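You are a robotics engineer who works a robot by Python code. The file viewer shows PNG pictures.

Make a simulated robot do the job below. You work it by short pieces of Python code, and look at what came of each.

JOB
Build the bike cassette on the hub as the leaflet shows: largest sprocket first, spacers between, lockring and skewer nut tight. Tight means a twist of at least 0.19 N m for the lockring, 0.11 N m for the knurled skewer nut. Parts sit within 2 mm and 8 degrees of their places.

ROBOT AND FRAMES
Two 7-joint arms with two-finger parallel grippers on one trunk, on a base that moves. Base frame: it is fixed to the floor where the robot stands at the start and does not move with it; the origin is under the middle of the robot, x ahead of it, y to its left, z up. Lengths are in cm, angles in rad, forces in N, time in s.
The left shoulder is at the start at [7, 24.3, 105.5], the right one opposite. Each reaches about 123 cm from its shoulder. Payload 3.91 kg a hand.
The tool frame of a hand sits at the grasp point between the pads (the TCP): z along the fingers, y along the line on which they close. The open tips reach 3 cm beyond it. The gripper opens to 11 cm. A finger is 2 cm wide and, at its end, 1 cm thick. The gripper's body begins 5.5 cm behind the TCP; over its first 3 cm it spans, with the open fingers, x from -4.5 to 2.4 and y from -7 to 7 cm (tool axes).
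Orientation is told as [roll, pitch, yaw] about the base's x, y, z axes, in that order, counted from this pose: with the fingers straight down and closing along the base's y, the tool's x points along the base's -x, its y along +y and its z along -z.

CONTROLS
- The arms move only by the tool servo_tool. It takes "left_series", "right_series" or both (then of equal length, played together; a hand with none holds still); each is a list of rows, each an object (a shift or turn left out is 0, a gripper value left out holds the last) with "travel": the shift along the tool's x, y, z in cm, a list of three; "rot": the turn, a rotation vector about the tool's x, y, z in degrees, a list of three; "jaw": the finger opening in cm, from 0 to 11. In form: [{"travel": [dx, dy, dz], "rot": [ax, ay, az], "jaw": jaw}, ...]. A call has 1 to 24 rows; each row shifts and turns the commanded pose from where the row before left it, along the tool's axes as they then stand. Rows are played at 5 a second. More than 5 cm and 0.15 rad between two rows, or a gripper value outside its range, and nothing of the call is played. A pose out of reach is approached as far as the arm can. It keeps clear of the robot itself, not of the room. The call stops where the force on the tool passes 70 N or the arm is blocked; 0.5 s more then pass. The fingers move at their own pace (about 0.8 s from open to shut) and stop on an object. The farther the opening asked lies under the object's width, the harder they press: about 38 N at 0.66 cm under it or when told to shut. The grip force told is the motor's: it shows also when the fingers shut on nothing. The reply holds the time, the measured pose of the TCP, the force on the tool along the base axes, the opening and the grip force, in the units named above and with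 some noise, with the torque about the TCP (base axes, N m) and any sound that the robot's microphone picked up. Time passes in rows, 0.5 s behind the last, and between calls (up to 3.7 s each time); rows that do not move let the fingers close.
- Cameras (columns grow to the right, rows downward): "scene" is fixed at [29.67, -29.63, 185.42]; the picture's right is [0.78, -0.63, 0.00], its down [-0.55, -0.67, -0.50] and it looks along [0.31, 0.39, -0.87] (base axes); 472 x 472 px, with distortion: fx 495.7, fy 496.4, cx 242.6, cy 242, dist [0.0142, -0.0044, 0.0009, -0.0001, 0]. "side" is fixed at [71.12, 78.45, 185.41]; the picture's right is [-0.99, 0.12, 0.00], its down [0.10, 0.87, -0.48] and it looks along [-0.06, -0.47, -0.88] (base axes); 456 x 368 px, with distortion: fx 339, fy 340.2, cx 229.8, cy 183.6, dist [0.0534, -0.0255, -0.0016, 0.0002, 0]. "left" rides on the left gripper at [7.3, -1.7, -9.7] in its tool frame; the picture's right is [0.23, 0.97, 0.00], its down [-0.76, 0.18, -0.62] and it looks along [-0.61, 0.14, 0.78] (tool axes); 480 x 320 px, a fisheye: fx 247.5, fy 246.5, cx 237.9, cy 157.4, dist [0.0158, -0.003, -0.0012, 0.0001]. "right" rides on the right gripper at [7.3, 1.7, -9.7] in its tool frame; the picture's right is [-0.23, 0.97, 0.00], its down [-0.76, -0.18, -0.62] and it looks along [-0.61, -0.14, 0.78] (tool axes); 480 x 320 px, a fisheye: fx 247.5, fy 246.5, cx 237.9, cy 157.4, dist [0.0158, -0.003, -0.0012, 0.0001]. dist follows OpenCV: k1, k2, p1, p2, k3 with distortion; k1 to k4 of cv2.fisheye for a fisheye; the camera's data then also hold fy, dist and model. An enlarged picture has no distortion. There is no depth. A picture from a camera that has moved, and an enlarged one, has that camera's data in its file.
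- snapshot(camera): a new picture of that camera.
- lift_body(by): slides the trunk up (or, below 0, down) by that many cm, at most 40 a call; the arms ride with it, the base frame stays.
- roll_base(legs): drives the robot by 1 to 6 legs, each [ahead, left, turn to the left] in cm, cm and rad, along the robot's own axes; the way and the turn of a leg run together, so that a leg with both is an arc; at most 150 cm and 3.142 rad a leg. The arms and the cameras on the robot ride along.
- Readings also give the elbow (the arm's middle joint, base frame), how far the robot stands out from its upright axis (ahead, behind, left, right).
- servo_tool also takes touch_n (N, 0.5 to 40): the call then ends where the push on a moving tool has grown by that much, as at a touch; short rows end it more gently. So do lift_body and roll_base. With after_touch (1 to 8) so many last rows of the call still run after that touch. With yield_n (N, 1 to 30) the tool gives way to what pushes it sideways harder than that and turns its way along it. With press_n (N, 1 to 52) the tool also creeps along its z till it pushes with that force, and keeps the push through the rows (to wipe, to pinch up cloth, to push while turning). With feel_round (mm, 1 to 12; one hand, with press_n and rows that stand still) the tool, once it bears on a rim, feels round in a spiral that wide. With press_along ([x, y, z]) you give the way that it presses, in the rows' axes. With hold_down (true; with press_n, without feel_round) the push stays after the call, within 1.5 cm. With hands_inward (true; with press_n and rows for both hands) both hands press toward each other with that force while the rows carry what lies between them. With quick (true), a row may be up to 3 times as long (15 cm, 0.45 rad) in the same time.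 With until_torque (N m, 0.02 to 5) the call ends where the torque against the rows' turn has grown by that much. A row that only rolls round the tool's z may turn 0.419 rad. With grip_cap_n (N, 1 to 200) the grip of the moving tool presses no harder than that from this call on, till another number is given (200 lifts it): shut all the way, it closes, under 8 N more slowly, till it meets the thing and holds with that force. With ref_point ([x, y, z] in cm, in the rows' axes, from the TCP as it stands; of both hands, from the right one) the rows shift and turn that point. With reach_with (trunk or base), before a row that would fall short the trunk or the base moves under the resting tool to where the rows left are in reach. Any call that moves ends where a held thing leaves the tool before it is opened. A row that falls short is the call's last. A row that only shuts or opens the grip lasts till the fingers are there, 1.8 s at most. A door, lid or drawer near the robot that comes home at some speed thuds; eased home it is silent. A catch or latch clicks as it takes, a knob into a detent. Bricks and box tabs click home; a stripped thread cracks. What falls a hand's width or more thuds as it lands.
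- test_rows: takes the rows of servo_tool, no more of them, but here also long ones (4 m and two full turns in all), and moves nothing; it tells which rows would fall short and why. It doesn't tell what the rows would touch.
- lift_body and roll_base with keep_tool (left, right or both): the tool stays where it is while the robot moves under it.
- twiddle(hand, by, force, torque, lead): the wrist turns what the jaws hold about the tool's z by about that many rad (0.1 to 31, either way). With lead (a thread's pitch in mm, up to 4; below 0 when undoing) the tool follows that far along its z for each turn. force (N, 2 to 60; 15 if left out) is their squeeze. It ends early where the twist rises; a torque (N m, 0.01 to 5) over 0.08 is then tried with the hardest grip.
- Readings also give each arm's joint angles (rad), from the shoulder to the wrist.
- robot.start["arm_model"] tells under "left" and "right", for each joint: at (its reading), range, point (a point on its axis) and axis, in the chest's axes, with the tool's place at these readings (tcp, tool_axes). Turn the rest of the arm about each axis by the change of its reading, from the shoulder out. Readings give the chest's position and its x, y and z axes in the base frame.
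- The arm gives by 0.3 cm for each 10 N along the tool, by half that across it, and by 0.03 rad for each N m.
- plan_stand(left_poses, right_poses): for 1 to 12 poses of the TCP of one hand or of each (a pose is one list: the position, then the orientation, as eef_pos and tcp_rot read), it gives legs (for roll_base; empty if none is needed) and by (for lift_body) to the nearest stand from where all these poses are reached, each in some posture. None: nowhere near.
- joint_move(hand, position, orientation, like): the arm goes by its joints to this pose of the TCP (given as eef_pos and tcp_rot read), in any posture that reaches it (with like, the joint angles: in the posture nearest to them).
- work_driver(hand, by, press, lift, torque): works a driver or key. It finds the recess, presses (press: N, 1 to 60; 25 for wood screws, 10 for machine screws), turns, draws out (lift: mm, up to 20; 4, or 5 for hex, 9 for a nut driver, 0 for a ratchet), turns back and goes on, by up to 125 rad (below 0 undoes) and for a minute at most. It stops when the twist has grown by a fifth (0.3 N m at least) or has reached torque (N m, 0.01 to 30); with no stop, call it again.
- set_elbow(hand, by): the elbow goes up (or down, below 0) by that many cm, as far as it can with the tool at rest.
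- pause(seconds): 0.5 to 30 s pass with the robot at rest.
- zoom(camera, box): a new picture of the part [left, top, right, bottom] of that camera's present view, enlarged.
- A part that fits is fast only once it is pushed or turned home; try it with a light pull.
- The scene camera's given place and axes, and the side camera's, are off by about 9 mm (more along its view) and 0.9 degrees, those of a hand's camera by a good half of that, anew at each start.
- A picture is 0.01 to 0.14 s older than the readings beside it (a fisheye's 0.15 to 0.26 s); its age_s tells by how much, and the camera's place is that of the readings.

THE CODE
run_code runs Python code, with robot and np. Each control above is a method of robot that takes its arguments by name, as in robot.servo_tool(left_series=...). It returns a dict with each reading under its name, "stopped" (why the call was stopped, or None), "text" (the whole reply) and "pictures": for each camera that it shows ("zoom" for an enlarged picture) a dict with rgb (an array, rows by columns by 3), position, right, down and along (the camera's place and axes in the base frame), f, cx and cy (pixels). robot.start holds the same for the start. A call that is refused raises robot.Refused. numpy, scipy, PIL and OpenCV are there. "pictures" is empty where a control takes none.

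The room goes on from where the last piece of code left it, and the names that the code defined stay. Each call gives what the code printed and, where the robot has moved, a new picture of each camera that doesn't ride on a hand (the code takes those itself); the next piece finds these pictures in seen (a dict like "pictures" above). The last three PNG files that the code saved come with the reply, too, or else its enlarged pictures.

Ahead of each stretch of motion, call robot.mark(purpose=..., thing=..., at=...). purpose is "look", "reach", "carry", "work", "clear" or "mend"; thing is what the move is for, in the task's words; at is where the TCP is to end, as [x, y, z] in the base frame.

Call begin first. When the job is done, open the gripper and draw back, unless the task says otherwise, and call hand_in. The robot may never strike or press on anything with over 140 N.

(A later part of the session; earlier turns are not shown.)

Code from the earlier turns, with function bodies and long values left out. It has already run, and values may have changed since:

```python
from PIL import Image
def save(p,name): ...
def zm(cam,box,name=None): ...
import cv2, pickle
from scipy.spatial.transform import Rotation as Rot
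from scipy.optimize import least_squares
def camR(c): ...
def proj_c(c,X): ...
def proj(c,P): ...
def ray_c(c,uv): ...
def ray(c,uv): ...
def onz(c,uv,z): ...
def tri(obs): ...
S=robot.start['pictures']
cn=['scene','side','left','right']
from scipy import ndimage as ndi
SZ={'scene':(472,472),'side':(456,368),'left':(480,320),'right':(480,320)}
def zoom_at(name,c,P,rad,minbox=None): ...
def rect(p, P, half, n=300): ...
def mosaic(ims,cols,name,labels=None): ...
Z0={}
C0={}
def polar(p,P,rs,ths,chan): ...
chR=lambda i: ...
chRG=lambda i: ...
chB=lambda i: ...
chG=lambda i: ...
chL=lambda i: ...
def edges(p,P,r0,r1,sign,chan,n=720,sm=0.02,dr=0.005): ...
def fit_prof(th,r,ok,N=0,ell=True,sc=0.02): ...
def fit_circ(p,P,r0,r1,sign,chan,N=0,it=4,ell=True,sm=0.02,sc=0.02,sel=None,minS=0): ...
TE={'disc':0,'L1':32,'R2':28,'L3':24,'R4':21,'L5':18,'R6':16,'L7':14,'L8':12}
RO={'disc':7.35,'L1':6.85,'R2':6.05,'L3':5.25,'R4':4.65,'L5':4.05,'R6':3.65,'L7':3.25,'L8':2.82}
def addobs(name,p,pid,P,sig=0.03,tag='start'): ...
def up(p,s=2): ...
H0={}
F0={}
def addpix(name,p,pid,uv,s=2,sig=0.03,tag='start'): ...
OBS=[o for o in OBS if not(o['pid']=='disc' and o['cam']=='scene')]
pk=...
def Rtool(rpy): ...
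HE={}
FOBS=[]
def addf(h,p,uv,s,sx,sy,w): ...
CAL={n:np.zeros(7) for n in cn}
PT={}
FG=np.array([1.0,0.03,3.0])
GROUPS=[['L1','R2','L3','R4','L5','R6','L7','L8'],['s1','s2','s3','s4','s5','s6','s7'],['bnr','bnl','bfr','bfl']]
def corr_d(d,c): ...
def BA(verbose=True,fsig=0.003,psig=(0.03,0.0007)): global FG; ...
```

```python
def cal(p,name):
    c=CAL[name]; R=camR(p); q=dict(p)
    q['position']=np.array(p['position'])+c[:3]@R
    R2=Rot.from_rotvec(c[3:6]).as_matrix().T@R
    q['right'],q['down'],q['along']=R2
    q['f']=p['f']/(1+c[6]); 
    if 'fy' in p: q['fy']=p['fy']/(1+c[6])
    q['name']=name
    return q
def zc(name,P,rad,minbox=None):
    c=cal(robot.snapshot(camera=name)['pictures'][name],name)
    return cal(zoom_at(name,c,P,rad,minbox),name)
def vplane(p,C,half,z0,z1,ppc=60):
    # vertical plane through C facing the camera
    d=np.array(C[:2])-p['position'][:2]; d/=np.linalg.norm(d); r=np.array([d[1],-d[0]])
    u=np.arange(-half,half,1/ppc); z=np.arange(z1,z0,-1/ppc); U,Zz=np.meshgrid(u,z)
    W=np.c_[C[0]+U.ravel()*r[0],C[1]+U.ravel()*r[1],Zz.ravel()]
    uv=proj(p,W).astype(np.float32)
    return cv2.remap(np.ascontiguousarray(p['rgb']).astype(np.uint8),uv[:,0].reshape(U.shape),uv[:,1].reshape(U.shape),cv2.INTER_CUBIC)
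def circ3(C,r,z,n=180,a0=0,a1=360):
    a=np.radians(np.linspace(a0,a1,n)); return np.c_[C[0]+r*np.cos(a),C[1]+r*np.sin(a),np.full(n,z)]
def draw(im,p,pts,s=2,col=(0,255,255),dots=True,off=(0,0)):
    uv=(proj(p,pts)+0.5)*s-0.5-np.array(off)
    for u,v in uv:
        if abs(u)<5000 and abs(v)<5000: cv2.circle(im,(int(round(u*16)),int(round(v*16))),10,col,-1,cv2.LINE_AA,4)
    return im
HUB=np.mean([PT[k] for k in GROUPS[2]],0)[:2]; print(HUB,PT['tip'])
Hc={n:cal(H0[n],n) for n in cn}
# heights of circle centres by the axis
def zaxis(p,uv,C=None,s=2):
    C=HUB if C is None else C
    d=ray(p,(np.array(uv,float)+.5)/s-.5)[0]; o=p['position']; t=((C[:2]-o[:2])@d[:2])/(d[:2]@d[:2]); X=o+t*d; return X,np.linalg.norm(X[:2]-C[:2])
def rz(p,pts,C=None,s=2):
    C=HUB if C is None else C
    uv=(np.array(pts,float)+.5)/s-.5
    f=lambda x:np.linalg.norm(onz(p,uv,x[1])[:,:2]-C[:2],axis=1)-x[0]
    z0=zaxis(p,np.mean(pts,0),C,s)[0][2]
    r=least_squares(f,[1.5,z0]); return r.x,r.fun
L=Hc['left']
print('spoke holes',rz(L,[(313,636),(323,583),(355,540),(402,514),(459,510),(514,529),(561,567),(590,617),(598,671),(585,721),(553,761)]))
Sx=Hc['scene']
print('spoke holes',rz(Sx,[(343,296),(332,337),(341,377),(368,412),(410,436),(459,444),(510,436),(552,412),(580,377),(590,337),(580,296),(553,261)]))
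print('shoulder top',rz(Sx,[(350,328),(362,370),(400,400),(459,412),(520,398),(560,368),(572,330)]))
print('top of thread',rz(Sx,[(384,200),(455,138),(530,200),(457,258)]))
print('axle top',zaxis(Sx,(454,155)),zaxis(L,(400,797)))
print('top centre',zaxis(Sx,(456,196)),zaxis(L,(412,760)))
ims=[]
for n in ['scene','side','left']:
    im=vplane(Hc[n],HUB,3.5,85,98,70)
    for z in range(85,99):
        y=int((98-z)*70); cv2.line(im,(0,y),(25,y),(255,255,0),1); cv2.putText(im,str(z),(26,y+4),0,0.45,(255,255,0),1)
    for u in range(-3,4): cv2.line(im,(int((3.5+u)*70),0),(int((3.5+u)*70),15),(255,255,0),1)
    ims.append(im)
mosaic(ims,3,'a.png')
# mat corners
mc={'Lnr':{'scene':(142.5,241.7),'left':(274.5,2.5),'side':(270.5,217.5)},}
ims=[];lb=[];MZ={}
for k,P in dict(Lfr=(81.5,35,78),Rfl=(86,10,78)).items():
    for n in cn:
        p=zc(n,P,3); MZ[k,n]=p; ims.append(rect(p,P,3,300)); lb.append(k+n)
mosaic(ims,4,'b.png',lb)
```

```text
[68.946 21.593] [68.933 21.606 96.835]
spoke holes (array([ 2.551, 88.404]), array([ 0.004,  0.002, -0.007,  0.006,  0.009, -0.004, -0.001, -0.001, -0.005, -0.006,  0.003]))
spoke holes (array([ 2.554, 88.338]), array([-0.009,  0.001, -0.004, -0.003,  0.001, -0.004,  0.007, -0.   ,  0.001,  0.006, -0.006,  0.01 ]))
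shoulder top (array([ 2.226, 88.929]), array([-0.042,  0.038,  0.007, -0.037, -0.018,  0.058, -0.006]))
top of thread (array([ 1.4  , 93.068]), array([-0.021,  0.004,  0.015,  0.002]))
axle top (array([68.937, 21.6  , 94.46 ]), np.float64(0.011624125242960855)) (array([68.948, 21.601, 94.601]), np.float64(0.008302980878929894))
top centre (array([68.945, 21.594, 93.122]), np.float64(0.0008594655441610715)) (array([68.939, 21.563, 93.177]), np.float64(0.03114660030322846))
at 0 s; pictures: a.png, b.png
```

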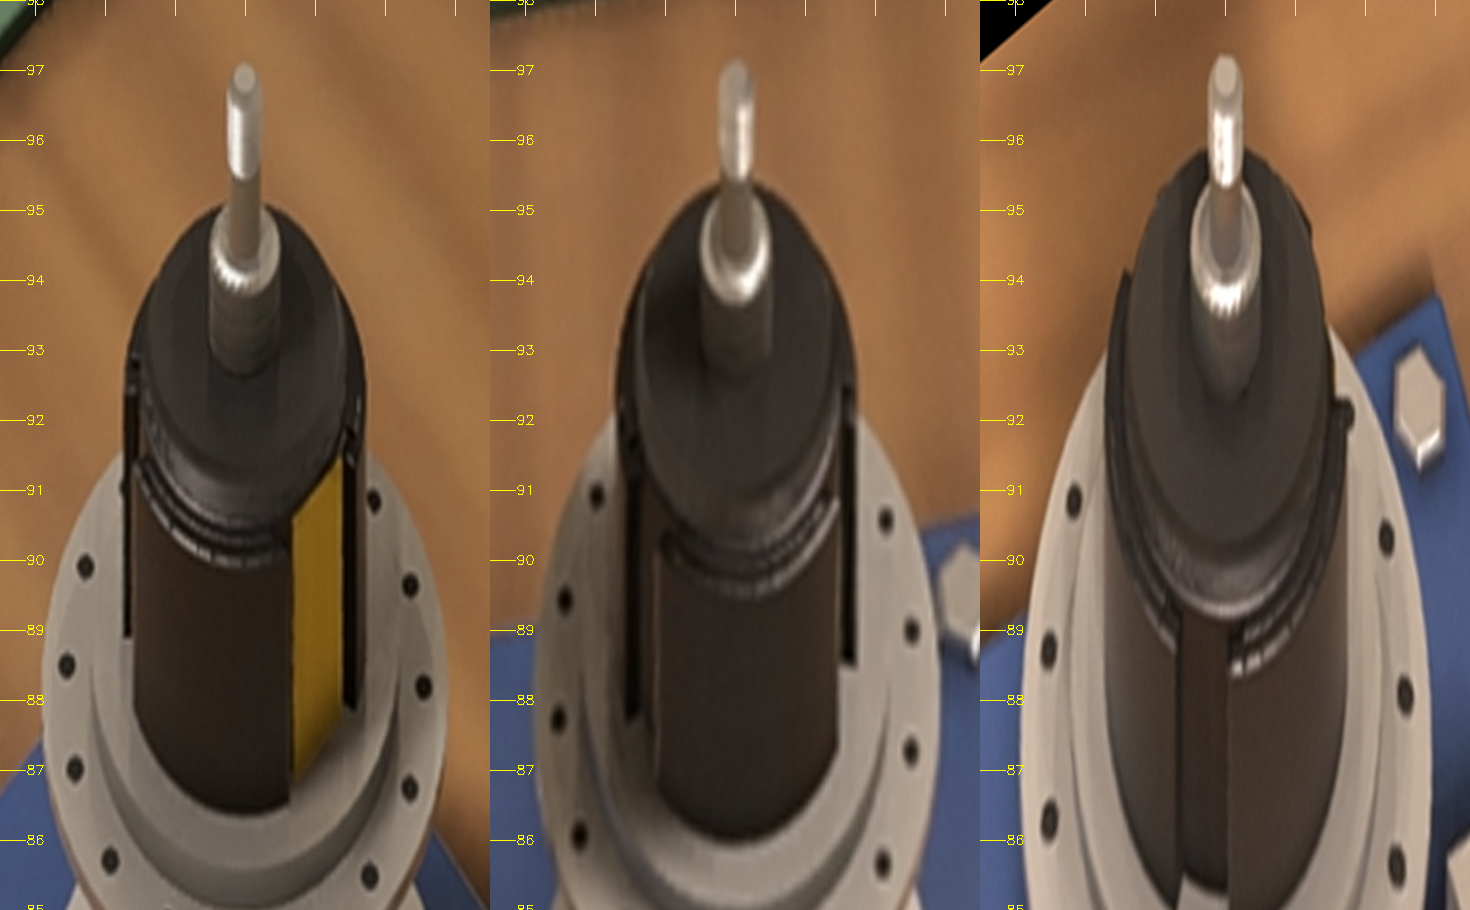

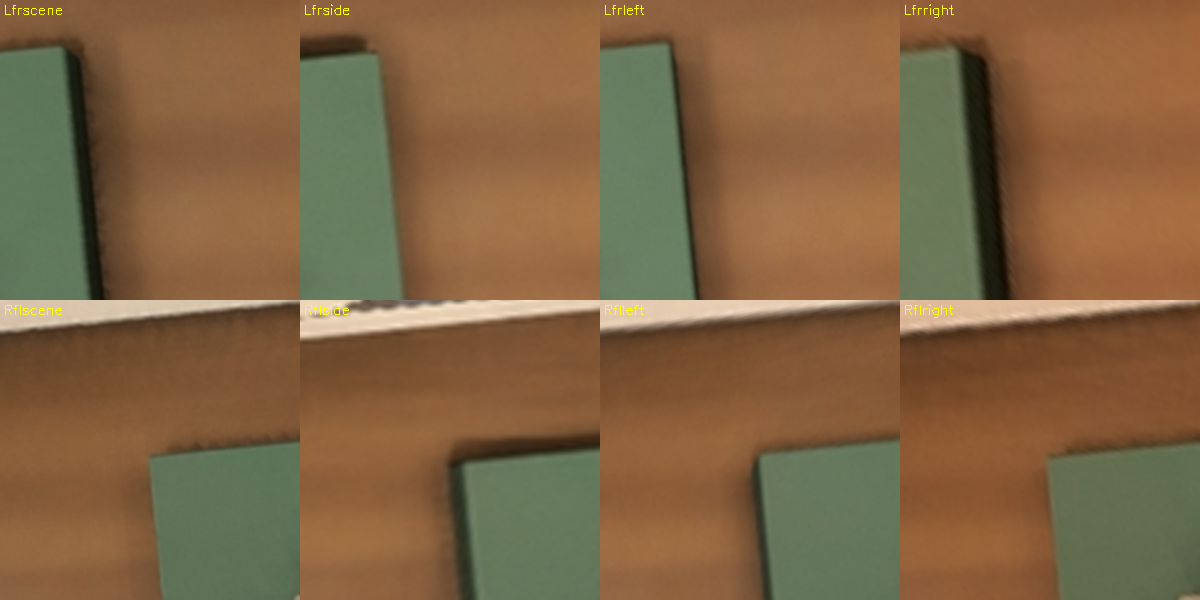

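```python
def unrect(P,half,n,u,v): 
    s=2*half/n; return np.array([P[0]-(v-(n-1)/2)*s,P[1]-(u-(n-1)/2)*s,P[2]])
def tri3(lst):
    A=np.zeros((3,3));b=np.zeros(3)
    for p,X in lst:
        d=X-p['position']; d/=np.linalg.norm(d); M=np.eye(3)-np.outer(d,d); A+=M; b+=M@p['position']
    return np.linalg.solve(A,b)
print(tri3([(MZ['Lfr',n],unrect((81.5,35,78),3,300,*uv)) for n,uv in zip(cn,[(64,47),(77.5,53),(69,42),(55,48)])]))
print(tri3([(MZ['Rfl',n],unrect((86,10,78),3,300,*uv)) for n,uv in zip(cn,[(150,158),(162,164),(159,155),(147,158)])]))
def tabs(p,P,rb=1.765,rt=1.53):
    ths=np.radians(np.arange(0,360,0.25))
    v=polar(p,P,np.linspace(1.60,1.68,5),ths,chRG).mean(1)
    hi=np.nanmedian(polar(p,P,np.array([1.9,1.95]),ths,chRG)); lo=np.nanpercentile(v,30)
    m=ndi.gaussian_filter1d(v,2,mode='wrap')>(hi+lo)/2
    d=m.astype(int)-np.roll(m,1).astype(int); a=np.degrees(ths[d==1]); b=np.degrees(ths[d==-1])
    out=[]
    for x in a:
        w=((b-x)%360).min()
        if w>8: out.append((round(((x+w/2)+180)%360-180,1),round(w,1)))
    return out
ims=[];lb=[]
for k in TE:
    for n in cn:
        if (k,n) not in Z0: continue
        p=cal(Z0[k,n],n); P,x,fr,sd=fit_circ(p,PT[k],RO[k]-0.85,RO[k]+0.1,-1,chR,TE[k],sc=0.04,ell=False)
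        th,r,s_,ok=edges(p,PT[k],1.62,2.0,1,chR)
        th,ro,s_,ok2=edges(p,PT[k],RO[k]-0.85,RO[k]+0.1,-1,chR,n=2880)
        print(k,n,'r0 %.3f'%x[0],'tip %.3f root %.3f'%(np.percentile(ro,96),np.percentile(ro,5)),'ph %.2f'%(np.degrees(np.arctan2(x[4],x[3])/TE[k]) if TE[k] else 0),'bore %.3f'%np.median(r[ok]),tabs(p,PT[k]) if TE[k] else '')
# freehub seen from above at the shoulder and at the top of the splines
ims=[];lb=[]
for z in (88.9,92.5):
    for n in cn:
        im=rect(Hc[n],(*HUB,z),2.6,350); 
        for r in(1.5,1.72): cv2.circle(im,(175,175),int(r/5.2*350),(0,255,255),1)
        ims.append(im); lb.append(n+str(z))
mosaic(ims,4,'a.png',lb)
```

```text
[83.405 36.545 78.311]
[85.695  9.896 78.257]
disc scene r0 7.209 tip 7.380 root 6.545 ph 0.00 bore 1.765 
disc side r0 7.217 tip 7.235 root 7.200 ph 0.00 bore 1.760 
disc left r0 7.221 tip 7.305 root 7.000 ph 0.00 bore 1.765 
L1 scene r0 6.402 tip 6.805 root 6.120 ph 3.19 bore 1.775 [(np.float64(55.4), np.float64(19.2)), (np.float64(176.2), np.float64(19.0)), (np.float64(-64.6), np.float64(37.2))]
L1 side r0 6.409 tip 6.810 root 6.130 ph 3.18 bore 1.770 [(np.float64(56.0), np.float64(19.5)), (np.float64(175.5), np.float64(20.0)), (np.float64(-63.5), np.float64(38.5))]
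L1 left r0 6.397 tip 6.800 root 6.115 ph 3.18 bore 1.775 [(np.float64(55.6), np.float64(19.2)), (np.float64(175.9), np.float64(18.8)), (np.float64(-64.1), np.float64(37.3))]
R2 scene r0 5.595 tip 5.995 root 5.310 ph 3.54 bore 1.775 [(np.float64(20.2), np.float64(20.0)), (np.float64(141.4), np.float64(18.8)), (np.float64(-99.6), np.float64(36.8))]
R2 side r0 5.604 tip 6.015 root 5.320 ph 3.61 bore 1.765 [(np.float64(22.2), np.float64(22.5)), (np.float64(140.9), np.float64(16.8)), (np.float64(-99.9), np.float64(37.2))]
R2 right r0 5.595 tip 6.000 root 5.315 ph 3.47 bore 1.775 [(np.float64(20.4), np.float64(19.8)), (np.float64(141.4), np.float64(18.8)), (np.float64(-99.6), np.float64(35.2))]
L3 scene r0 4.784 tip 5.190 root 4.500 ph 5.69 bore 1.770 [(np.float64(66.4), np.float64(23.2)), (np.float64(-173.4), np.float64(18.8)), (np.float64(-55.0), np.float64(37.0))]
L3 side r0 4.801 tip 5.200 root 4.510 ph 5.66 bore 1.765 [(np.float64(66.0), np.float64(20.5)), (np.float64(-54.8), np.float64(43.5))]
L3 left r0 4.787 tip 5.195 root 4.500 ph 5.69 bore 1.770 [(np.float64(65.5), np.float64(20.0)), (np.float64(-174.1), np.float64(19.8)), (np.float64(-53.9), np.float64(37.8))]
R4 scene r0 4.180 tip 4.595 root 3.895 ph 1.39 bore 1.775 [(np.float64(35.9), np.float64(19.2)), (np.float64(155.9), np.float64(18.8)), (np.float64(-84.8), np.float64(37.0))]
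R4 side r0 4.189 tip 4.600 root 3.910 ph 1.33 bore 1.770 [(np.float64(36.4), np.float64(20.2)), (np.float64(155.0), np.float64(17.5)), (np.float64(-83.9), np.float64(37.2))]
R4 left r0 4.180 tip 4.595 root 3.900 ph 1.37 bore 1.775 [(np.float64(36.2), np.float64(20.0)), (np.float64(155.4), np.float64(18.2)), (np.float64(-84.2), np.float64(38.0))]
R4 right r0 4.177 tip 4.595 root 3.890 ph 1.34 bore 1.780 [(np.float64(35.8), np.float64(19.0)), (np.float64(156.1), np.float64(17.8)), (np.float64(-85.1), np.float64(36.2))]
L5 scene r0 3.569 tip 3.975 root 3.290 ph -9.31 bore 1.775 [(np.float64(10.4), np.float64(19.8)), (np.float64(131.8), np.float64(20.5)), (np.float64(-109.1), np.float64(35.8))]
L5 side r0 3.589 tip 3.985 root 3.305 ph -9.31 bore 1.770 [(np.float64(11.2), np.float64(19.0)), (np.float64(130.0), np.float64(18.5)), (np.float64(-109.0), np.float64(39.0))]
L5 left r0 3.573 tip 3.980 root 3.290 ph -9.33 bore 1.780 [(np.float64(10.5), np.float64(18.5)), (np.float64(130.5), np.float64(19.5)), (np.float64(-108.6), np.float64(36.8))]
R6 side r0 3.184 tip 3.595 root 2.895 ph -6.68 bore 1.765 [(np.float64(46.0), np.float64(18.5)), (np.float64(165.1), np.float64(16.8)), (np.float64(-73.9), np.float64(33.8))]
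R6 left r0 3.166 tip 3.590 root 2.885 ph -6.78 bore 1.765 [(np.float64(46.6), np.float64(18.8)), (np.float64(164.9), np.float64(17.2)), (np.float64(-75.9), np.float64(35.2))]
R6 right r0 3.171 tip 3.580 root 2.890 ph -6.87 bore 1.780 [(np.float64(46.2), np.float64(19.0)), (np.float64(165.9), np.float64(17.8)), (np.float64(-74.9), np.float64(36.8))]
L7 scene r0 2.768 tip 3.175 root 2.490 ph 2.15 bore 1.775 [(np.float64(70.6), np.float64(20.7)), (np.float64(-168.5), np.float64(18.5)), (np.float64(-50.0), np.float64(37.0))]
L7 side r0 2.784 tip 3.180 root 2.505 ph 2.09 bore 1.765 [(np.float64(70.6), np.float64(17.8)), (np.float64(-169.5), np.float64(19.0)), (np.float64(-48.4), np.float64(40.8))]
L7 left r0 2.771 tip 3.180 root 2.485 ph 2.11 bore 1.775 [(np.float64(70.1), np.float64(18.8)), (np.float64(-169.2), np.float64(19.0)), (np.float64(-49.1), np.float64(36.8))]
L8 scene r0 2.363 tip 2.770 root 2.085 ph -4.31 bore 1.770 [(np.float64(25.5), np.float64(20.0)), (np.float64(146.5), np.float64(20.0)), (np.float64(-94.5), np.float64(36.0))]
L8 side r0 2.386 tip 2.790 root 2.100 ph -4.33 bore 1.765 [(np.float64(26.2), np.float64(28.0)), (np.float64(146.2), np.float64(27.0)), (np.float64(-94.0), np.float64(47.0))]
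L8 left r0 2.368 tip 2.775 root 2.085 ph -4.32 bore 1.780 [(np.float64(25.5), np.float64(18.5)), (np.float64(145.6), np.float64(19.8)), (np.float64(-93.6), np.float64(36.2))]
at 0 s; pictures: a.png
```

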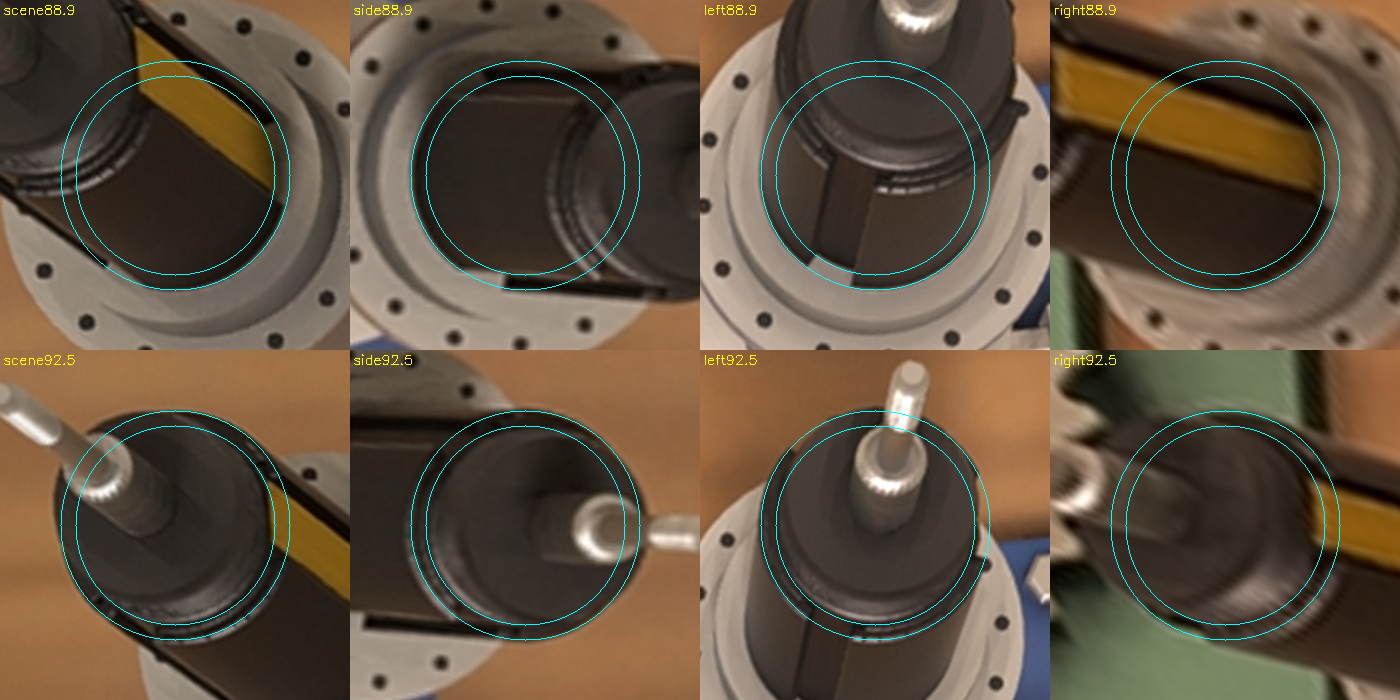

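```python
GROOVE=-84.3
TAB=dict(L1=-64.3,R2=-99.3,L3=-54.3,R4=-84.3,L5=-109.3,R6=-74.3,L7=-49.3,L8=-94.3)
RT=dict(disc=7.22,L1=6.81,R2=6.0,L3=5.2,R4=4.6,L5=3.98,R6=3.59,L7=3.18,L8=2.78)
sc=cal(S['scene'],'scene'); sd_=cal(S['side'],'side')
print('leaflet',tri([(sc,(331,94)),(sd_,(112,167.5))]),tri([(sc,(279,197)),(sd_,(154,200))]))
ims=[];lb=[]
for k,n in [('s1','scene'),('s1','side'),('s1','left'),('s1','right'),('s5','right'),('s5','left'),('L8','scene'),('L8','left')]:
    p=zc(n,PT[k],3); im=rect(p,PT[k]*[1,1,0]+[0,0,78.28],3.5,350)
    for r in(2.08,): cv2.circle(im,(175,175),int(r/7*350),(0,255,255),1)
    ims.append(np.clip(255*(im/255.)**0.7,0,255).astype(np.uint8)); lb.append(k+n)
mosaic(ims,4,'a.png',lb)
def toolR(yaw,tilt=0):
    # yaw in deg about base z; tilt: wrist leans toward the tool's +x (camera side)
    return Rot.from_euler('z',yaw,degrees=True).as_matrix()@np.diag([-1.,1,-1])@Rot.from_euler('y',-tilt,degrees=True).as_matrix()
def rpy(R): return Rot.from_matrix(R@np.diag([-1.,1,-1])).as_euler('xyz')
def pair(C,az,R,w,tilt,zc_=2.5):
    # az: azimuth of the left hand from the part's middle; contact at tool (-1,+-w/2,zc_)
    out={}
    for h,a in(('left',az),('right',az-180)):
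        Rt=toolR(a-180,tilt); u=np.array([np.cos(np.radians(a)),np.sin(np.radians(a)),0])
        c=np.array(C)+u*R
        out[h]=(c-Rt@np.array([-1,0,zc_]),Rt)
    return out
pr=pair(PT['disc'],90,6.6,5.6,10); print(pr)
def row_to(p0,R0,p1,R1): return {'travel':list(R0.T@(p1-p0)),'rot':list(np.degrees(Rot.from_matrix(R0.T@R1).as_rotvec()))}
CMD={h:[np.array(robot.start[h+'_eef_pos']),Rtool(robot.start[h+'_tcp_rot'])] for h in('left','right')}
sh=np.array([0,21,0])
r=robot.test_rows(left_series=[row_to(*CMD['left'],pr['left'][0]-sh,pr['left'][1])],right_series=[row_to(*CMD['right'],pr['right'][0]-sh,pr['right'][1])]); print(r)
LP=[];RP=[]
for C,az,R in[(PT['disc'],90,6.6),(PT['L1'],100,6.2),(PT['R2'],82,5.3),((*HUB,98),90,5.3)]:
    q=pair(C,az,R,5.6,10); LP.append(list(q['left'][0])+list(rpy(q['left'][1]))); RP.append(list(q['right'][0])+list(rpy(q['right'][1])))
print(robot.plan_stand(left_poses=LP,right_poses=RP))
```

```text
leaflet (array([ 99.002,  22.84 , 105.092]), [1.785927583381229, 1.7859275833812098]) (array([89.359, 22.046, 77.779]), [1.6430957448933938, 1.6430957448933818])
{'left': (array([72.951, 70.232, 81.746]), array([[-0.   ,  1.   ,  0.   ],
       [ 0.985,  0.   , -0.174],
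       [-0.174,  0.   , -0.985]])), 'right': (array([72.951, 54.194, 81.746]), array([[ 0.   , -1.   , -0.   ],
       [-0.985, -0.   ,  0.174],
       [-0.174,  0.   , -0.985]]))}
{'stopped': None, 'text': 'right hand would fall short: row 1 (row 1: joint 1, 2 at its end (1 is at the shoulder); short by 43.4 cm and 0.908 rad; another posture of the arm reaches the last pose; with reach_with the robot looks for a place from which the rows are in reach)', 'right hand would fall short': 'row 1 (row 1: joint 1, 2 at its end (1 is at the shoulder); short by 43.4 cm and 0.908 rad; another posture of the arm reaches the last pose; with reach_with the robot looks for a place from which the rows are in reach)', 'pictures': {}}
{'stopped': None, 'text': 'legs: [[7.5, 15.0, 0.0]]\nby: 0.0', 'legs': [[7.5, 15.0, 0.0]], 'by': 0.0, 'pictures': {}}
at 0 s; pictures: scene, side, a.png
```

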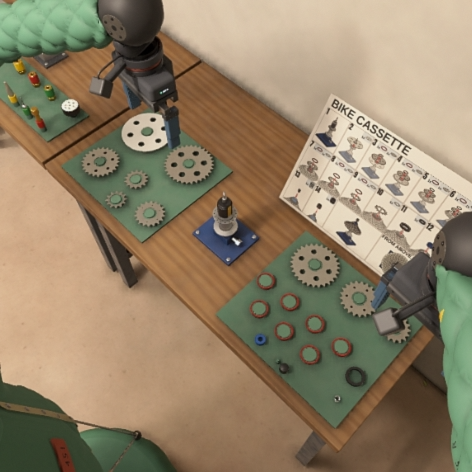

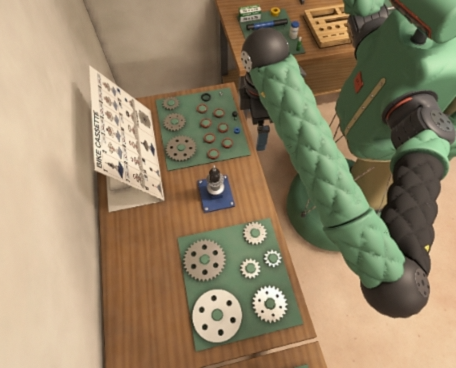

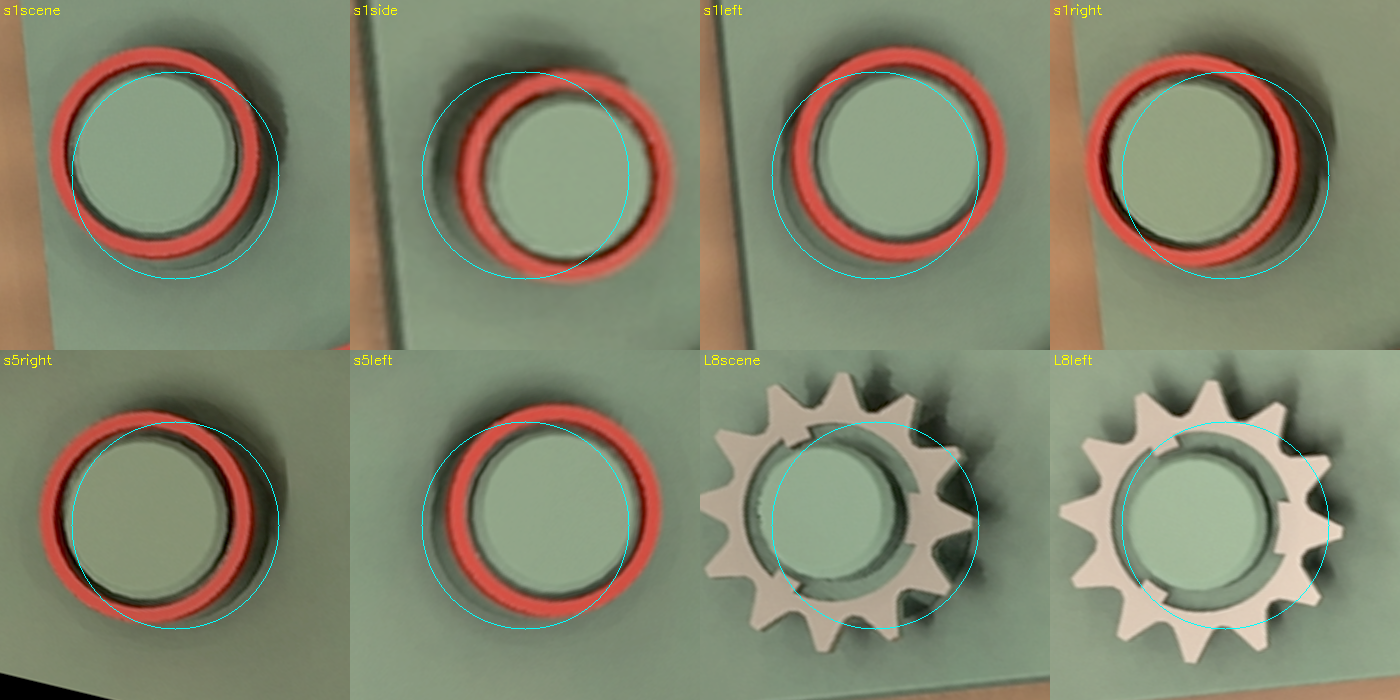

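```python
print('leaflet',tri([(sc,(331,94)),(sd_,(99,170))]),tri([(sc,(279,197)),(sd_,(165,200))]))
AM=robot.start['arm_model']
def fk(h,q,chest):
    m=AM[h]; R=np.eye(3); t=np.zeros(3); pts=[]
    for i in range(7):
        a=np.array(m['axis'][i]); a=a/np.linalg.norm(a); p=np.array(m['point'][i]); pts.append(R@p+t)
        Ri=Rot.from_rotvec(a*(q[i]-m['at'][i])).as_matrix()
        t=t+R@(p-Ri@p); R=R@Ri
    cp,cR=chest
    return cp+cR@(R@np.array(m['tcp'])+t), cR@R@np.array(m['tool_axes']).T, np.array(pts)@cR.T+cp
def chest_of(r): return np.array(r['chest position']),np.array(r['chest axes']).T
ch0=chest_of(robot.start)
for h in('left','right'): print(fk(h,robot.start[h+'_joint angles'],ch0)[:2],fk(h,robot.start[h+'_joint angles'],ch0)[2][3])
def ik(h,p,R,chest,q0,wc=0.3):
    lo,hi=np.array(AM[h]['range']).T; mid=(lo+hi)/2; hw=(hi-lo)/2
    def f(q):
        pp,RR,_=fk(h,q,chest); return np.r_[(pp-p),50*Rot.from_matrix(RR@R.T).as_rotvec(),wc*((q-mid)/hw)**3]
    s=least_squares(f,np.clip(q0,lo+1e-3,hi-1e-3),bounds=(lo,hi),max_nfev=60); return s.x,np.linalg.norm(s.fun[:6]),np.min(np.minimum(s.x-lo,hi-s.x))
rng=np.random.default_rng(0)
ch=(ch0[0]+[6,20,0],ch0[1])
for h in('left','right'):
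    lo,hi=np.array(AM[h]['range']).T; sols=[]
    for i in range(25):
        q,e,m=ik(h,*pr[h],ch,rng.uniform(lo,hi))
        if e<0.1 and not any(np.abs(q-s).max()<0.2 for s in sols): sols.append(q); print(h,q,'margin %.2f'%m,'elbow',fk(h,q,ch)[2][3])
```

```text
leaflet (array([101.574,  23.469, 104.086]), [0.43368859252407244, 0.43368859252405245]) (array([87.107, 22.008, 78.427]), [0.13911021794940684, 0.13911021794942038])
(array([ 57.337,  27.046, 123.631]), array([[-1.   , -0.001,  0.007],
       [-0.001,  1.   , -0.   ],
       [-0.007, -0.   , -1.   ]])) [ 37.46   66.861 119.595]
(array([ 61.306, -27.554, 125.586]), array([[-1.   ,  0.002,  0.005],
       [ 0.002,  1.   ,  0.   ],
       [-0.005,  0.   , -1.   ]])) [ 23.062 -59.929 143.052]
left [ 1.512  1.349 -1.601  1.894 -1.46   1.403  2.099] margin 0.60 elbow [ 28.5    96.201 104.509]
left [ 2.192 -0.125  2.413  1.894 -2.059 -0.944 -2.867] margin 0.13 elbow [ 58.543  39.96  134.67 ]
left [-0.658  2.101  0.258  1.894 -1.086  0.947  1.949] margin 0.46 elbow [ 33.118  90.417 125.632]
left [ 0.867  1.288 -0.839  1.894 -1.578  1.584  2.108] margin 0.42 elbow [28.157 95.423 95.946]
left [ 1.207 -0.401  1.248  1.894  1.874  2.006  0.18 ] margin 0.00 elbow [61.269 26.38  88.422]
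left [ 0.895  1.295 -0.874  1.894  1.571 -1.573 -1.034] margin 0.43 elbow [28.15  95.52  96.466]
left [ 1.318  1.346 -1.377  1.894  1.651 -1.449 -1.039] margin 0.56 elbow [ 28.333  96.161 102.318]
left [ 1.108  1.33  -1.131  1.894  1.616 -1.504 -1.035] margin 0.50 elbow [28.204 95.974 99.725]
left [-0.701  2.035  0.351  1.894  1.986 -1.015 -1.154] margin 0.45 elbow [ 32.073  92.032 122.656]
right [ 1.165 -0.092 -1.205  1.489 -2.008  1.733  3.002] margin 0.00 elbow [62.732  4.196 85.597]
right [ 1.533 -0.034 -1.623  1.489  1.545 -1.342 -0.048] margin 0.37 elbow [ 66.913   1.278 103.278]
right [ 1.9   -0.133 -2.043  1.489 -1.133  0.941  3.002] margin 0.00 elbow [ 63.884   6.213 121.132]
at 0 s; pictures: none, as the robot has not moved
```

```python
def ik2(h,p,R,chest,q0,ez):
    lo,hi=np.array(AM[h]['range']).T
    def f(q):
        pp,RR,pts=fk(h,q,chest); return np.r_[(pp-p),50*Rot.from_matrix(RR@R.T).as_rotvec(),0.1*(pts[3,2]-ez)]
    s=least_squares(f,np.clip(q0,lo+1e-3,hi-1e-3),bounds=(lo,hi),max_nfev=60); return s.x,np.linalg.norm(s.fun[:6]),np.min(np.minimum(s.x-lo,hi-s.x))
keys={'left':[], 'right':[]}
for nm,C,az,R in[('disc',PT['disc'],90,6.6),('L1',PT['L1'],105,6.2),('R2',PT['R2'],80,5.3),('hub98',(*HUB,99),90,5.3),('hub89',(*HUB,89),90,5.3)]:
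    q=pair(C,az,R,5.6,10)
    for h in keys: keys[h].append((nm,*q[h]))
for k in('L3','L5','L8'): keys['left'].append((k,PT[k]+[0,0,2.5],toolR(-50)))
keys['left'].append(('hub',np.array([*HUB,101]),toolR(-70)))
for k in('s1','s4','s7','R4','R6'): keys['right'].append((k,PT[k]+[0,0,2.5],toolR(60)))
keys['right'].append(('blue',np.array([57.5,-4.3,82]),toolR(60)))
keys['right'].append(('hub',np.array([*HUB,101]),toolR(60)))
for sh in ([6,20,15],[6,20,22]):
    ch=(ch0[0]+sh,ch0[1]); print(sh)
    for h,q0 in(('left',[1.5,1.3,-1.6,1.9,1.6,-1.4,-1]),('right',[1.5,0,-1.6,1.5,1.5,-1.3,0])):
        for nm,p,R in keys[h]:
            q,e,m=ik2(h,p,R,ch,q0,(ch[0][2]+p[2]+19)/2+6); print(' ',h,nm,q,'e %.2f m %.2f'%(e,m),fk(h,q,ch)[2][3])
```

```text
[6, 20, 15]
  left disc [ 1.388  1.295 -1.738  1.824  1.592 -1.164 -1.073] e 0.00 m 0.69 [ 30.862  95.299 116.603]
  left L1 [ 1.463  1.102 -1.841  1.973  1.451 -1.096 -0.43 ] e 0.00 m 0.54 [ 40.396  90.887 116.577]
  left R2 [ 1.518  0.275 -1.883  1.566  1.601 -1.088 -0.471] e 0.00 m 0.68 [ 65.906  55.572 116.579]
  left hub98 [ 1.729  0.764 -1.766  2.123  1.665 -1.269 -0.235] e 0.00 m 0.39 [ 54.214  79.026 126.374]
  left hub89 [ 1.614  0.747 -1.84   2.101  1.515 -1.177 -0.223] e 0.00 m 0.41 [ 55.159  78.369 121.374]
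  left L3 [ 1.329  1.393 -1.764  2.266  1.251 -1.273  0.053] e 0.00 m 0.25 [ 25.652  96.835 116.684]
  left L5 [ 1.502  0.918 -1.963  2.307  1.229 -1.274  0.575] e 0.00 m 0.21 [ 48.411  85.154 116.685]
  left L8 [ 1.473  1.159 -1.967  2.394  1.176 -1.278  0.428] e 0.00 m 0.12 [ 37.543  92.456 116.685]
  left hub [ 1.704  0.572 -1.731  2.053  1.629 -1.441  0.246] e 0.00 m 0.46 [ 60.142  70.474 126.23 ]
  right disc [ 1.52  -0.087 -1.901  1.417  1.581 -1.067 -0.063] e 0.00 m 0.31 [ 66.474   3.953 116.603]
  right L1 [ 1.519  0.194 -1.888  1.585  1.593 -1.087 -0.457] e 0.00 m 0.60 [ 66.644 -11.226 116.577]
  right R2 [ 1.488  0.927 -1.853  1.854  1.502 -1.095 -0.47 ] e 0.00 m 0.66 [ 48.153 -45.34  116.579]
  right hub98 [ 1.721  0.703 -1.755  2.105  1.659 -1.267 -0.191] e 0.00 m 0.41 [ 56.254 -36.43  126.374]
  right hub89 [ 1.612  0.686 -1.836  2.083  1.512 -1.176 -0.178] e 0.00 m 0.43 [ 57.148 -35.729 121.374]
  right s1 [ 1.507  0.783 -1.903  2.081  1.339 -1.267  0.293] e 0.00 m 0.43 [ 53.685 -39.896 116.732]
  right s4 [ 1.458  1.152 -1.831  2.016  1.365 -1.265 -0.146] e 0.00 m 0.50 [ 38.012 -52.196 116.731]
  right s7 [ 1.455  1.185 -1.863  2.171  1.3   -1.27  -0.014] e 0.00 m 0.34 [ 36.398 -53.002 116.733]
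  right R4 [ 1.489  0.927 -1.835  1.763  1.455 -1.258 -0.186] e 0.00 m 0.73 [ 48.152 -45.351 116.686]
  right R6 [ 1.475  1.031 -1.813  1.692  1.479 -1.256 -0.366] e 0.00 m 0.75 [ 43.699 -48.771 116.684]
  right blue [ 1.489  1.051 -1.95   2.319  1.224 -1.275  0.28 ] e 0.00 m 0.19 [ 42.684 -49.457 116.73 ]
  right hub [ 1.699  0.512 -1.725  2.023  1.632 -1.441  0.451] e 0.00 m 0.49 [ 61.646 -27.538 126.23 ]
[6, 20, 22]
  left disc [ 1.211  1.255 -1.651  1.763  1.536 -1.095 -1.089] e 0.00 m 0.75 [ 31.963  94.507 120.103]
  left L1 [ 1.345  1.068 -1.827  1.911  1.38  -1.026 -0.435] e 0.00 m 0.60 [ 41.311  89.903 120.077]
  left R2 [ 1.455  0.247 -1.936  1.504  1.566 -1.017 -0.489] e 0.00 m 0.63 [ 65.821  54.111 120.079]
  left hub98 [ 1.648  0.753 -1.818  2.112  1.559 -1.205 -0.226] e 0.00 m 0.40 [ 54.89   78.629 129.874]
  left hub89 [ 1.536  0.726 -1.891  2.062  1.419 -1.112 -0.218] e 0.00 m 0.45 [ 55.739  77.546 124.874]
  left L3 [ 1.102  1.346 -1.656  2.197  1.148 -1.205  0.062] e 0.00 m 0.32 [ 26.865  96.153 120.184]
  left L5 [ 1.413  0.885 -2.011  2.236  1.122 -1.207  0.585] e 0.00 m 0.28 [ 49.196  83.971 120.185]
  left L8 [ 1.347  1.12  -1.978  2.319  1.058 -1.211  0.442] e 0.00 m 0.19 [ 38.662  91.458 120.185]
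  left hub [ 1.634  0.562 -1.794  2.042  1.532 -1.377  0.256] e 0.00 m 0.47 [ 60.695  69.997 129.73 ]
  right disc [ 1.458 -0.116 -1.972  1.352  1.556 -0.994 -0.081] e 0.00 m 0.29 [ 65.858   5.398 120.103]
  right L1 [ 1.457  0.166 -1.947  1.523  1.555 -1.016 -0.474] e 0.00 m 0.57 [ 66.439  -9.79  120.077]
  right R2 [ 1.395  0.895 -1.862  1.793  1.442 -1.025 -0.479] e 0.00 m 0.70 [ 48.888 -44.205 120.079]
  right hub98 [ 1.644  0.693 -1.811  2.093  1.555 -1.203 -0.181] e 0.00 m 0.42 [ 56.897 -36.002 129.874]
  right hub89 [ 1.538  0.666 -1.891  2.044  1.418 -1.11  -0.173] e 0.00 m 0.47 [ 57.672 -34.878 124.874]
  right s1 [ 1.428  0.753 -1.946  2.018  1.255 -1.198  0.297] e 0.00 m 0.50 [ 54.234 -38.701 120.232]
  right s4 [ 1.329  1.118 -1.807  1.954  1.286 -1.196 -0.144] e 0.00 m 0.56 [ 38.949 -51.285 120.231]
  right s7 [ 1.319  1.149 -1.844  2.106  1.206 -1.202 -0.007] e 0.00 m 0.41 [ 37.396 -52.108 120.233]
  right R4 [ 1.396  0.896 -1.839  1.704  1.397 -1.187 -0.191] e 0.00 m 0.73 [ 48.883 -44.229 120.186]
  right R6 [ 1.368  0.998 -1.796  1.632  1.427 -1.185 -0.372] e 0.00 m 0.77 [ 44.563 -47.715 120.184]
  right blue [ 1.383  1.015 -1.978  2.248  1.115 -1.208  0.291] e 0.00 m 0.27 [ 43.625 -48.388 120.23 ]
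  right hub [ 1.632  0.501 -1.79   2.012  1.538 -1.377  0.461] e 0.00 m 0.50 [ 62.163 -27.041 129.73 ]
at 0 s; pictures: none, as the robot has not moved
```

```python
LOG=[]
def rec(r):
    global LAST
    LAST=r; LOG.append({k:v for k,v in r.items() if k!='pictures'}); return r
def brief(r,hs=('left','right')):
    print('t',r.get('time'),'stopped:',r['stopped'])
    for h in hs:
        print(' ',h,r[h+'_eef_pos'],np.round(np.degrees(r[h+'_tcp_rot']),2),'F',r[h+'_wrist_force'],'M',r[h+'_moment'],'w',r[h+'_width'],'g',r[h+'_grip_force'],'elb',r[h+'_elbow'])
    known={'stopped','text','time','pictures','trunk travel left (down, up)','robot x, y, heading','stands out','chest position','chest axes'}
    for k,v in r.items():
        if k not in known and not any(k==h+s for h in('left','right') for s in('_eef_pos','_tcp_rot','_wrist_force','_moment','_width','_grip_force','_elbow','_joint angles')): print('  *',k,v)
robot.mark(purpose='reach',thing='stand in front of the hub for the white disc',at=[62,49,123])
r=rec(robot.roll_base(legs=[[4,22,0]])); print(r['text']); print(r['pictures'].keys())
```

```text
time: 2.3
left_eef_pos: [62.21, 49.58, 123.12]
left_tcp_rot: [-0.001, 0.002, 0.003]
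left_wrist_force: [-0.3, -0.5, -0.4]
left_moment: [0.01, 0.0, 0.0]
left_width: 10.98
left_grip_force: 0.0
left_joint angles: [1.972, 0.972, -1.279, 2.002, 2.075, -2.011, 1.182]
left_elbow: [41.34, 89.06, 119.44]
right_eef_pos: [66.43, -5.01, 125.03]
right_tcp_rot: [-0.001, 0.002, 0.002]
right_wrist_force: [-0.1, 0.0, -0.3]
right_moment: [0.01, 0.01, -0.03]
right_width: 10.99
right_grip_force: 0.1
right_joint angles: [-0.339, 2.377, 0.75, 1.892, -0.785, 1.545, -2.384]
right_elbow: [27.14, -37.59, 143.29]
trunk travel left (down, up): [-50.0, 44.0]
robot x, y, heading: [3.94, 22.12, 0.002]
stands out: [68.0, 27.0, 76.1, 69.6]
chest position: [4.76, 22.39, 105.36]
chest axes: [[1.0, 0.0026, -0.0075], [-0.0026, 1.0, -0.0014], [0.0075, 0.0014, 1.0]]
dict_keys([])
at 2 s; pictures: scene, side
```

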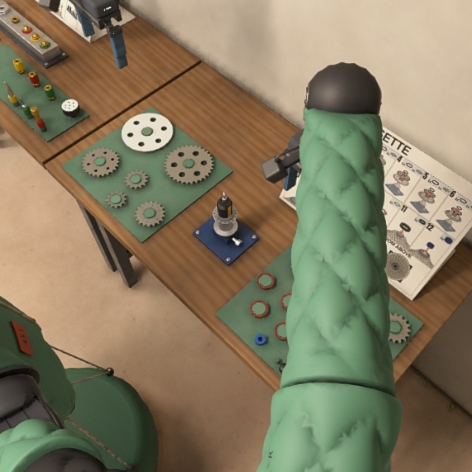

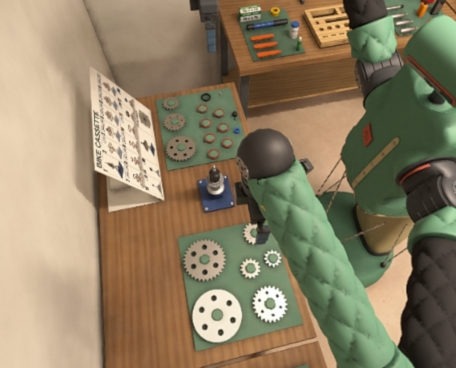

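```python
def snap(name):
    p=robot.snapshot(camera=name)['pictures'][name]; return p
def inview(c,name,P,rad):
    a=np.linspace(0,2*np.pi,12,endpoint=False); pts=np.asarray(P)+rad*np.c_[np.cos(a),np.sin(a),0*a]
    X=(pts-c['position'])@camR(c).T
    if (X[:,2]/np.linalg.norm(X,axis=1)).min()<0.5: return 0
    uv=proj(c,pts); W,H=SZ[name]
    if name in('left','right'): H=225
    return np.mean((uv[:,0]>0)&(uv[:,0]<W)&(uv[:,1]>0)&(uv[:,1]<H))
def addcal(name,praw,pcal,pid,P,sig,tag):
    uv=proj(pcal,P)[0]
    OBS.append(dict(cam=name,pos=np.array(praw['position']),R=camR(praw),d=ray_c(praw,uv)[0],pid=pid,sig=sig,tag=tag))
GONE=set()
SPOKE=np.radians(GROOVE+np.arange(16)*22.5)
def blob(p,P,half=0.28,n=56):
    im=rect(p,P,half,n).astype(float).mean(2); g=(np.arange(n)-(n-1)/2)*(2*half/n)
    sm=ndi.gaussian_filter(im,3); i,j=np.unravel_index(sm[10:-10,10:-10].argmin(),(n-20,n-20)); i+=10;j+=10
    U,V=np.meshgrid(g,g); rr=np.hypot(U-g[j],V-g[i]); ring=im[(rr>0.17)&(rr<0.22)]
    bg=np.median(ring); lo=sm[i,j]
    if bg-lo<35 or ring.min()<lo+0.55*(bg-lo): return None
    w=np.clip((bg-im)/(bg-lo)-0.25,0,0.6)*(rr<0.17)
    return np.array([P[0]-(w*V).sum()/w.sum(),P[1]-(w*U).sum()/w.sum(),P[2]])
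def observe(name,tag,keys=None,verbose=True):
    raw=snap(name); c=cal(raw,name); got=[]
    for k in keys or list(TE)+GROUPS[1]+['flange']:
        if k in GONE: continue
        if k=='flange':
            P=PT.get('flange',np.array([*HUB,88.37]))
            if inview(c,name,P,3)<0.7: continue
            z=zoom_at(name,c,P,3.2); p=cal(z,name); ds=[]
            for a in SPOKE:
                Q=P+2.552*np.array([np.cos(a),np.sin(a),0]); b=blob(p,Q)
                if b is not None: ds.append((Q-P,b-Q))
            if len(ds)<6: continue
            A=np.concatenate([[[1,0,q[0],-q[1]],[0,1,q[1],q[0]]] for q,d in ds]); b=np.concatenate([d[:2] for q,d in ds])
            x=least_squares(lambda x:np.r_[A@x-b,x[2:]*3],np.zeros(4),loss='soft_l1',f_scale=0.01).x
            Pn=P+[x[0],x[1],0]; addcal(name,z,p,k,Pn,0.02,tag); got.append((k,len(ds),(Pn-P)[:2],np.round(x[2:],4))); continue
        rad=RT.get(k,2.08)
        if inview(c,name,PT[k],rad)<0.8: continue
        z=zoom_at(name,c,PT[k],rad+0.6); p=cal(z,name)
        if k in TE:
            P,x,fr,sd=fit_circ(p,PT[k],rad-(1.0 if TE[k] else .35),rad+0.35,-1,chR,TE[k],sc=0.04,ell=False)
            r0=rad-0.41 if TE[k] else rad
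        else:
            P,x,fr,sd=fit_circ(p,PT[k],1.85,2.45,-1,chRG,ell=False); Pi,xi,fri,sdi=fit_circ(p,P,1.55,1.95,1,chRG,ell=False); P=(P+Pi)/2; r0=2.08
        if fr>0.8 and abs(x[0]/r0-1)<0.02:
            addcal(name,z,p,k,P,0.02 if k!='disc' else 0.04,tag); got.append((k,round(fr,2),(P-PT[k])[:2],round(x[0]/r0,4)))
    if verbose:
        for g in got: print(name,tag,*g)
    return raw
HEL={'left':[],'right':[]}
def logHE(h,raw,r):
    Rt=Rtool(r[h+'_tcp_rot']); HEL[h].append((Rt.T@(raw['position']-np.array(r[h+'_eef_pos'])),camR(raw)@Rt))
for h in HEL: HEL[h].append(HE[h])
ims=[]
for h in('left','right'):
    raw=observe(h,'v1'); logHE(h,raw,LAST); print(HEL[h][-1][0]); ims.append(up(raw,1.5))
for n in('scene','side'): observe(n,'v1',['disc','flange'])
mosaic(ims,2,'a.png')
```

```text
left v1 disc 1.0 [0.27  0.227] 0.9988
left v1 L1 1.0 [0.296 0.247] 0.998
left v1 R2 0.94 [0.37  0.248] 1.001
left v1 R4 0.9 [0.392 0.238] 0.9979
left v1 L7 1.0 [0.305 0.236] 0.9972
[ 7.184 -1.718 -9.654]
right v1 L1 0.95 [-0.117  0.09 ] 0.9991
right v1 R2 1.0 [-0.032  0.126] 0.9998
right v1 R4 1.0 [-0.028  0.129] 0.9946
right v1 R6 1.0 [0.015 0.154] 0.9962
right v1 s1 1.0 [-0.023  0.106] 0.9928
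right v1 s2 1.0 [-0.009  0.112] 0.9924
right v1 s3 1.0 [-0.011  0.108] 0.9929
right v1 s4 1.0 [0.011 0.119] 0.9951
right v1 s6 1.0 [-0.007  0.102] 0.9906
right v1 s7 1.0 [0.004 0.104] 0.9924
right v1 flange 8 [-0.064  0.097] [-0.001  0.001]
[ 7.356  1.805 -9.707]
scene v1 disc 0.84 [-0.005 -0.032] 0.9984
scene v1 flange 10 [-0.015 -0.002] [-0.001 -0.   ]
side v1 disc 1.0 [-0.002 -0.006] 0.9995
side v1 flange 12 [-0.008  0.008] [-0.002 -0.   ]
at 2 s; pictures: a.png
```

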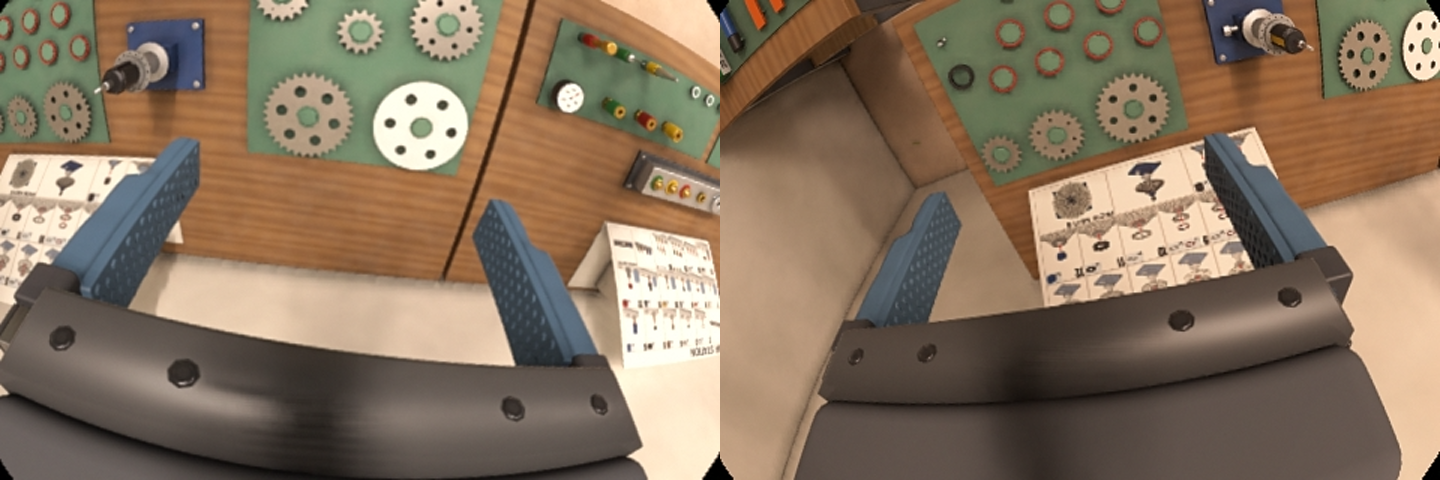

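```python
OBS=[o for o in OBS if not(o['tag']=='v1' and o['cam'] in('left','right'))]
a=snap('left'); print(a['position'],a['along'],a['age_s'])
r=rec(robot.pause(seconds=0.5)); brief(r)
for h in('left','right'):
    raw=observe(h,'v1'); logHE(h,raw,LAST); print(raw['position'],raw['along'],raw['age_s'],HEL[h][-1][0])
print(robot.snapshot(camera='left').keys())
```

```text
[ 55.05  47.85 132.79] [ 0.604  0.145 -0.783] 0.211
t 2.8 stopped: None
  left [62.03, 49.46, 123.16] [0.06 0.11 0.11] F [0.3, 0.4, 0.2] M [0.01, 0.01, 0.0] w 10.98 g 0.0 elb [41.19, 89.22, 119.7]
  right [66.35, -5.12, 125.05] [0.   0.11 0.11] F [0.1, -0.1, -0.7] M [-0.02, 0.01, 0.02] w 10.99 g 0.1 elb [27.32, -37.87, 143.04]
  * left_mean force [-0.24, -0.04, -0.38]
  * right_mean force [-0.04, 0.1, 0.03]
left v1 disc 1.0 [0.093 0.155] 0.9997
left v1 L1 1.0 [0.113 0.167] 0.9995
left v1 R2 0.94 [0.133 0.178] 1.0
left v1 R4 0.91 [0.14  0.182] 0.996
left v1 L7 1.0 [0.109 0.157] 0.9976
left v1 flange 11 [0.084 0.182] [-0.003 -0.001]
[ 54.81  47.67 132.78] [ 0.606  0.145 -0.782] 0.219 [ 7.243 -1.766 -9.607]
right v1 L1 0.97 [-0.071  0.484] 1.0047
right v1 R2 1.0 [-0.06   0.268] 1.0021
right v1 R4 1.0 [-0.072  0.243] 0.9967
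right v1 R6 1.0 [-0.049  0.255] 0.9969
right v1 s1 1.0 [-0.069  0.279] 0.9963
right v1 s2 1.0 [-0.064  0.26 ] 0.9952
right v1 s3 1.0 [-0.076  0.236] 0.9947
right v1 s4 1.0 [-0.065  0.235] 0.9963
right v1 s6 1.0 [-0.083  0.243] 0.993
right v1 s7 1.0 [-0.08   0.229] 0.9938
[ 59.04  -3.29 134.89] [ 0.605 -0.14  -0.784] 0.205 [ 7.326  1.845 -9.825]
dict_keys(['stopped', 'text', 'taken', 'pictures'])
at 3 s; pictures: scene, side, 187_zoom.png, 188_zoom.png, 189_zoom.png
```

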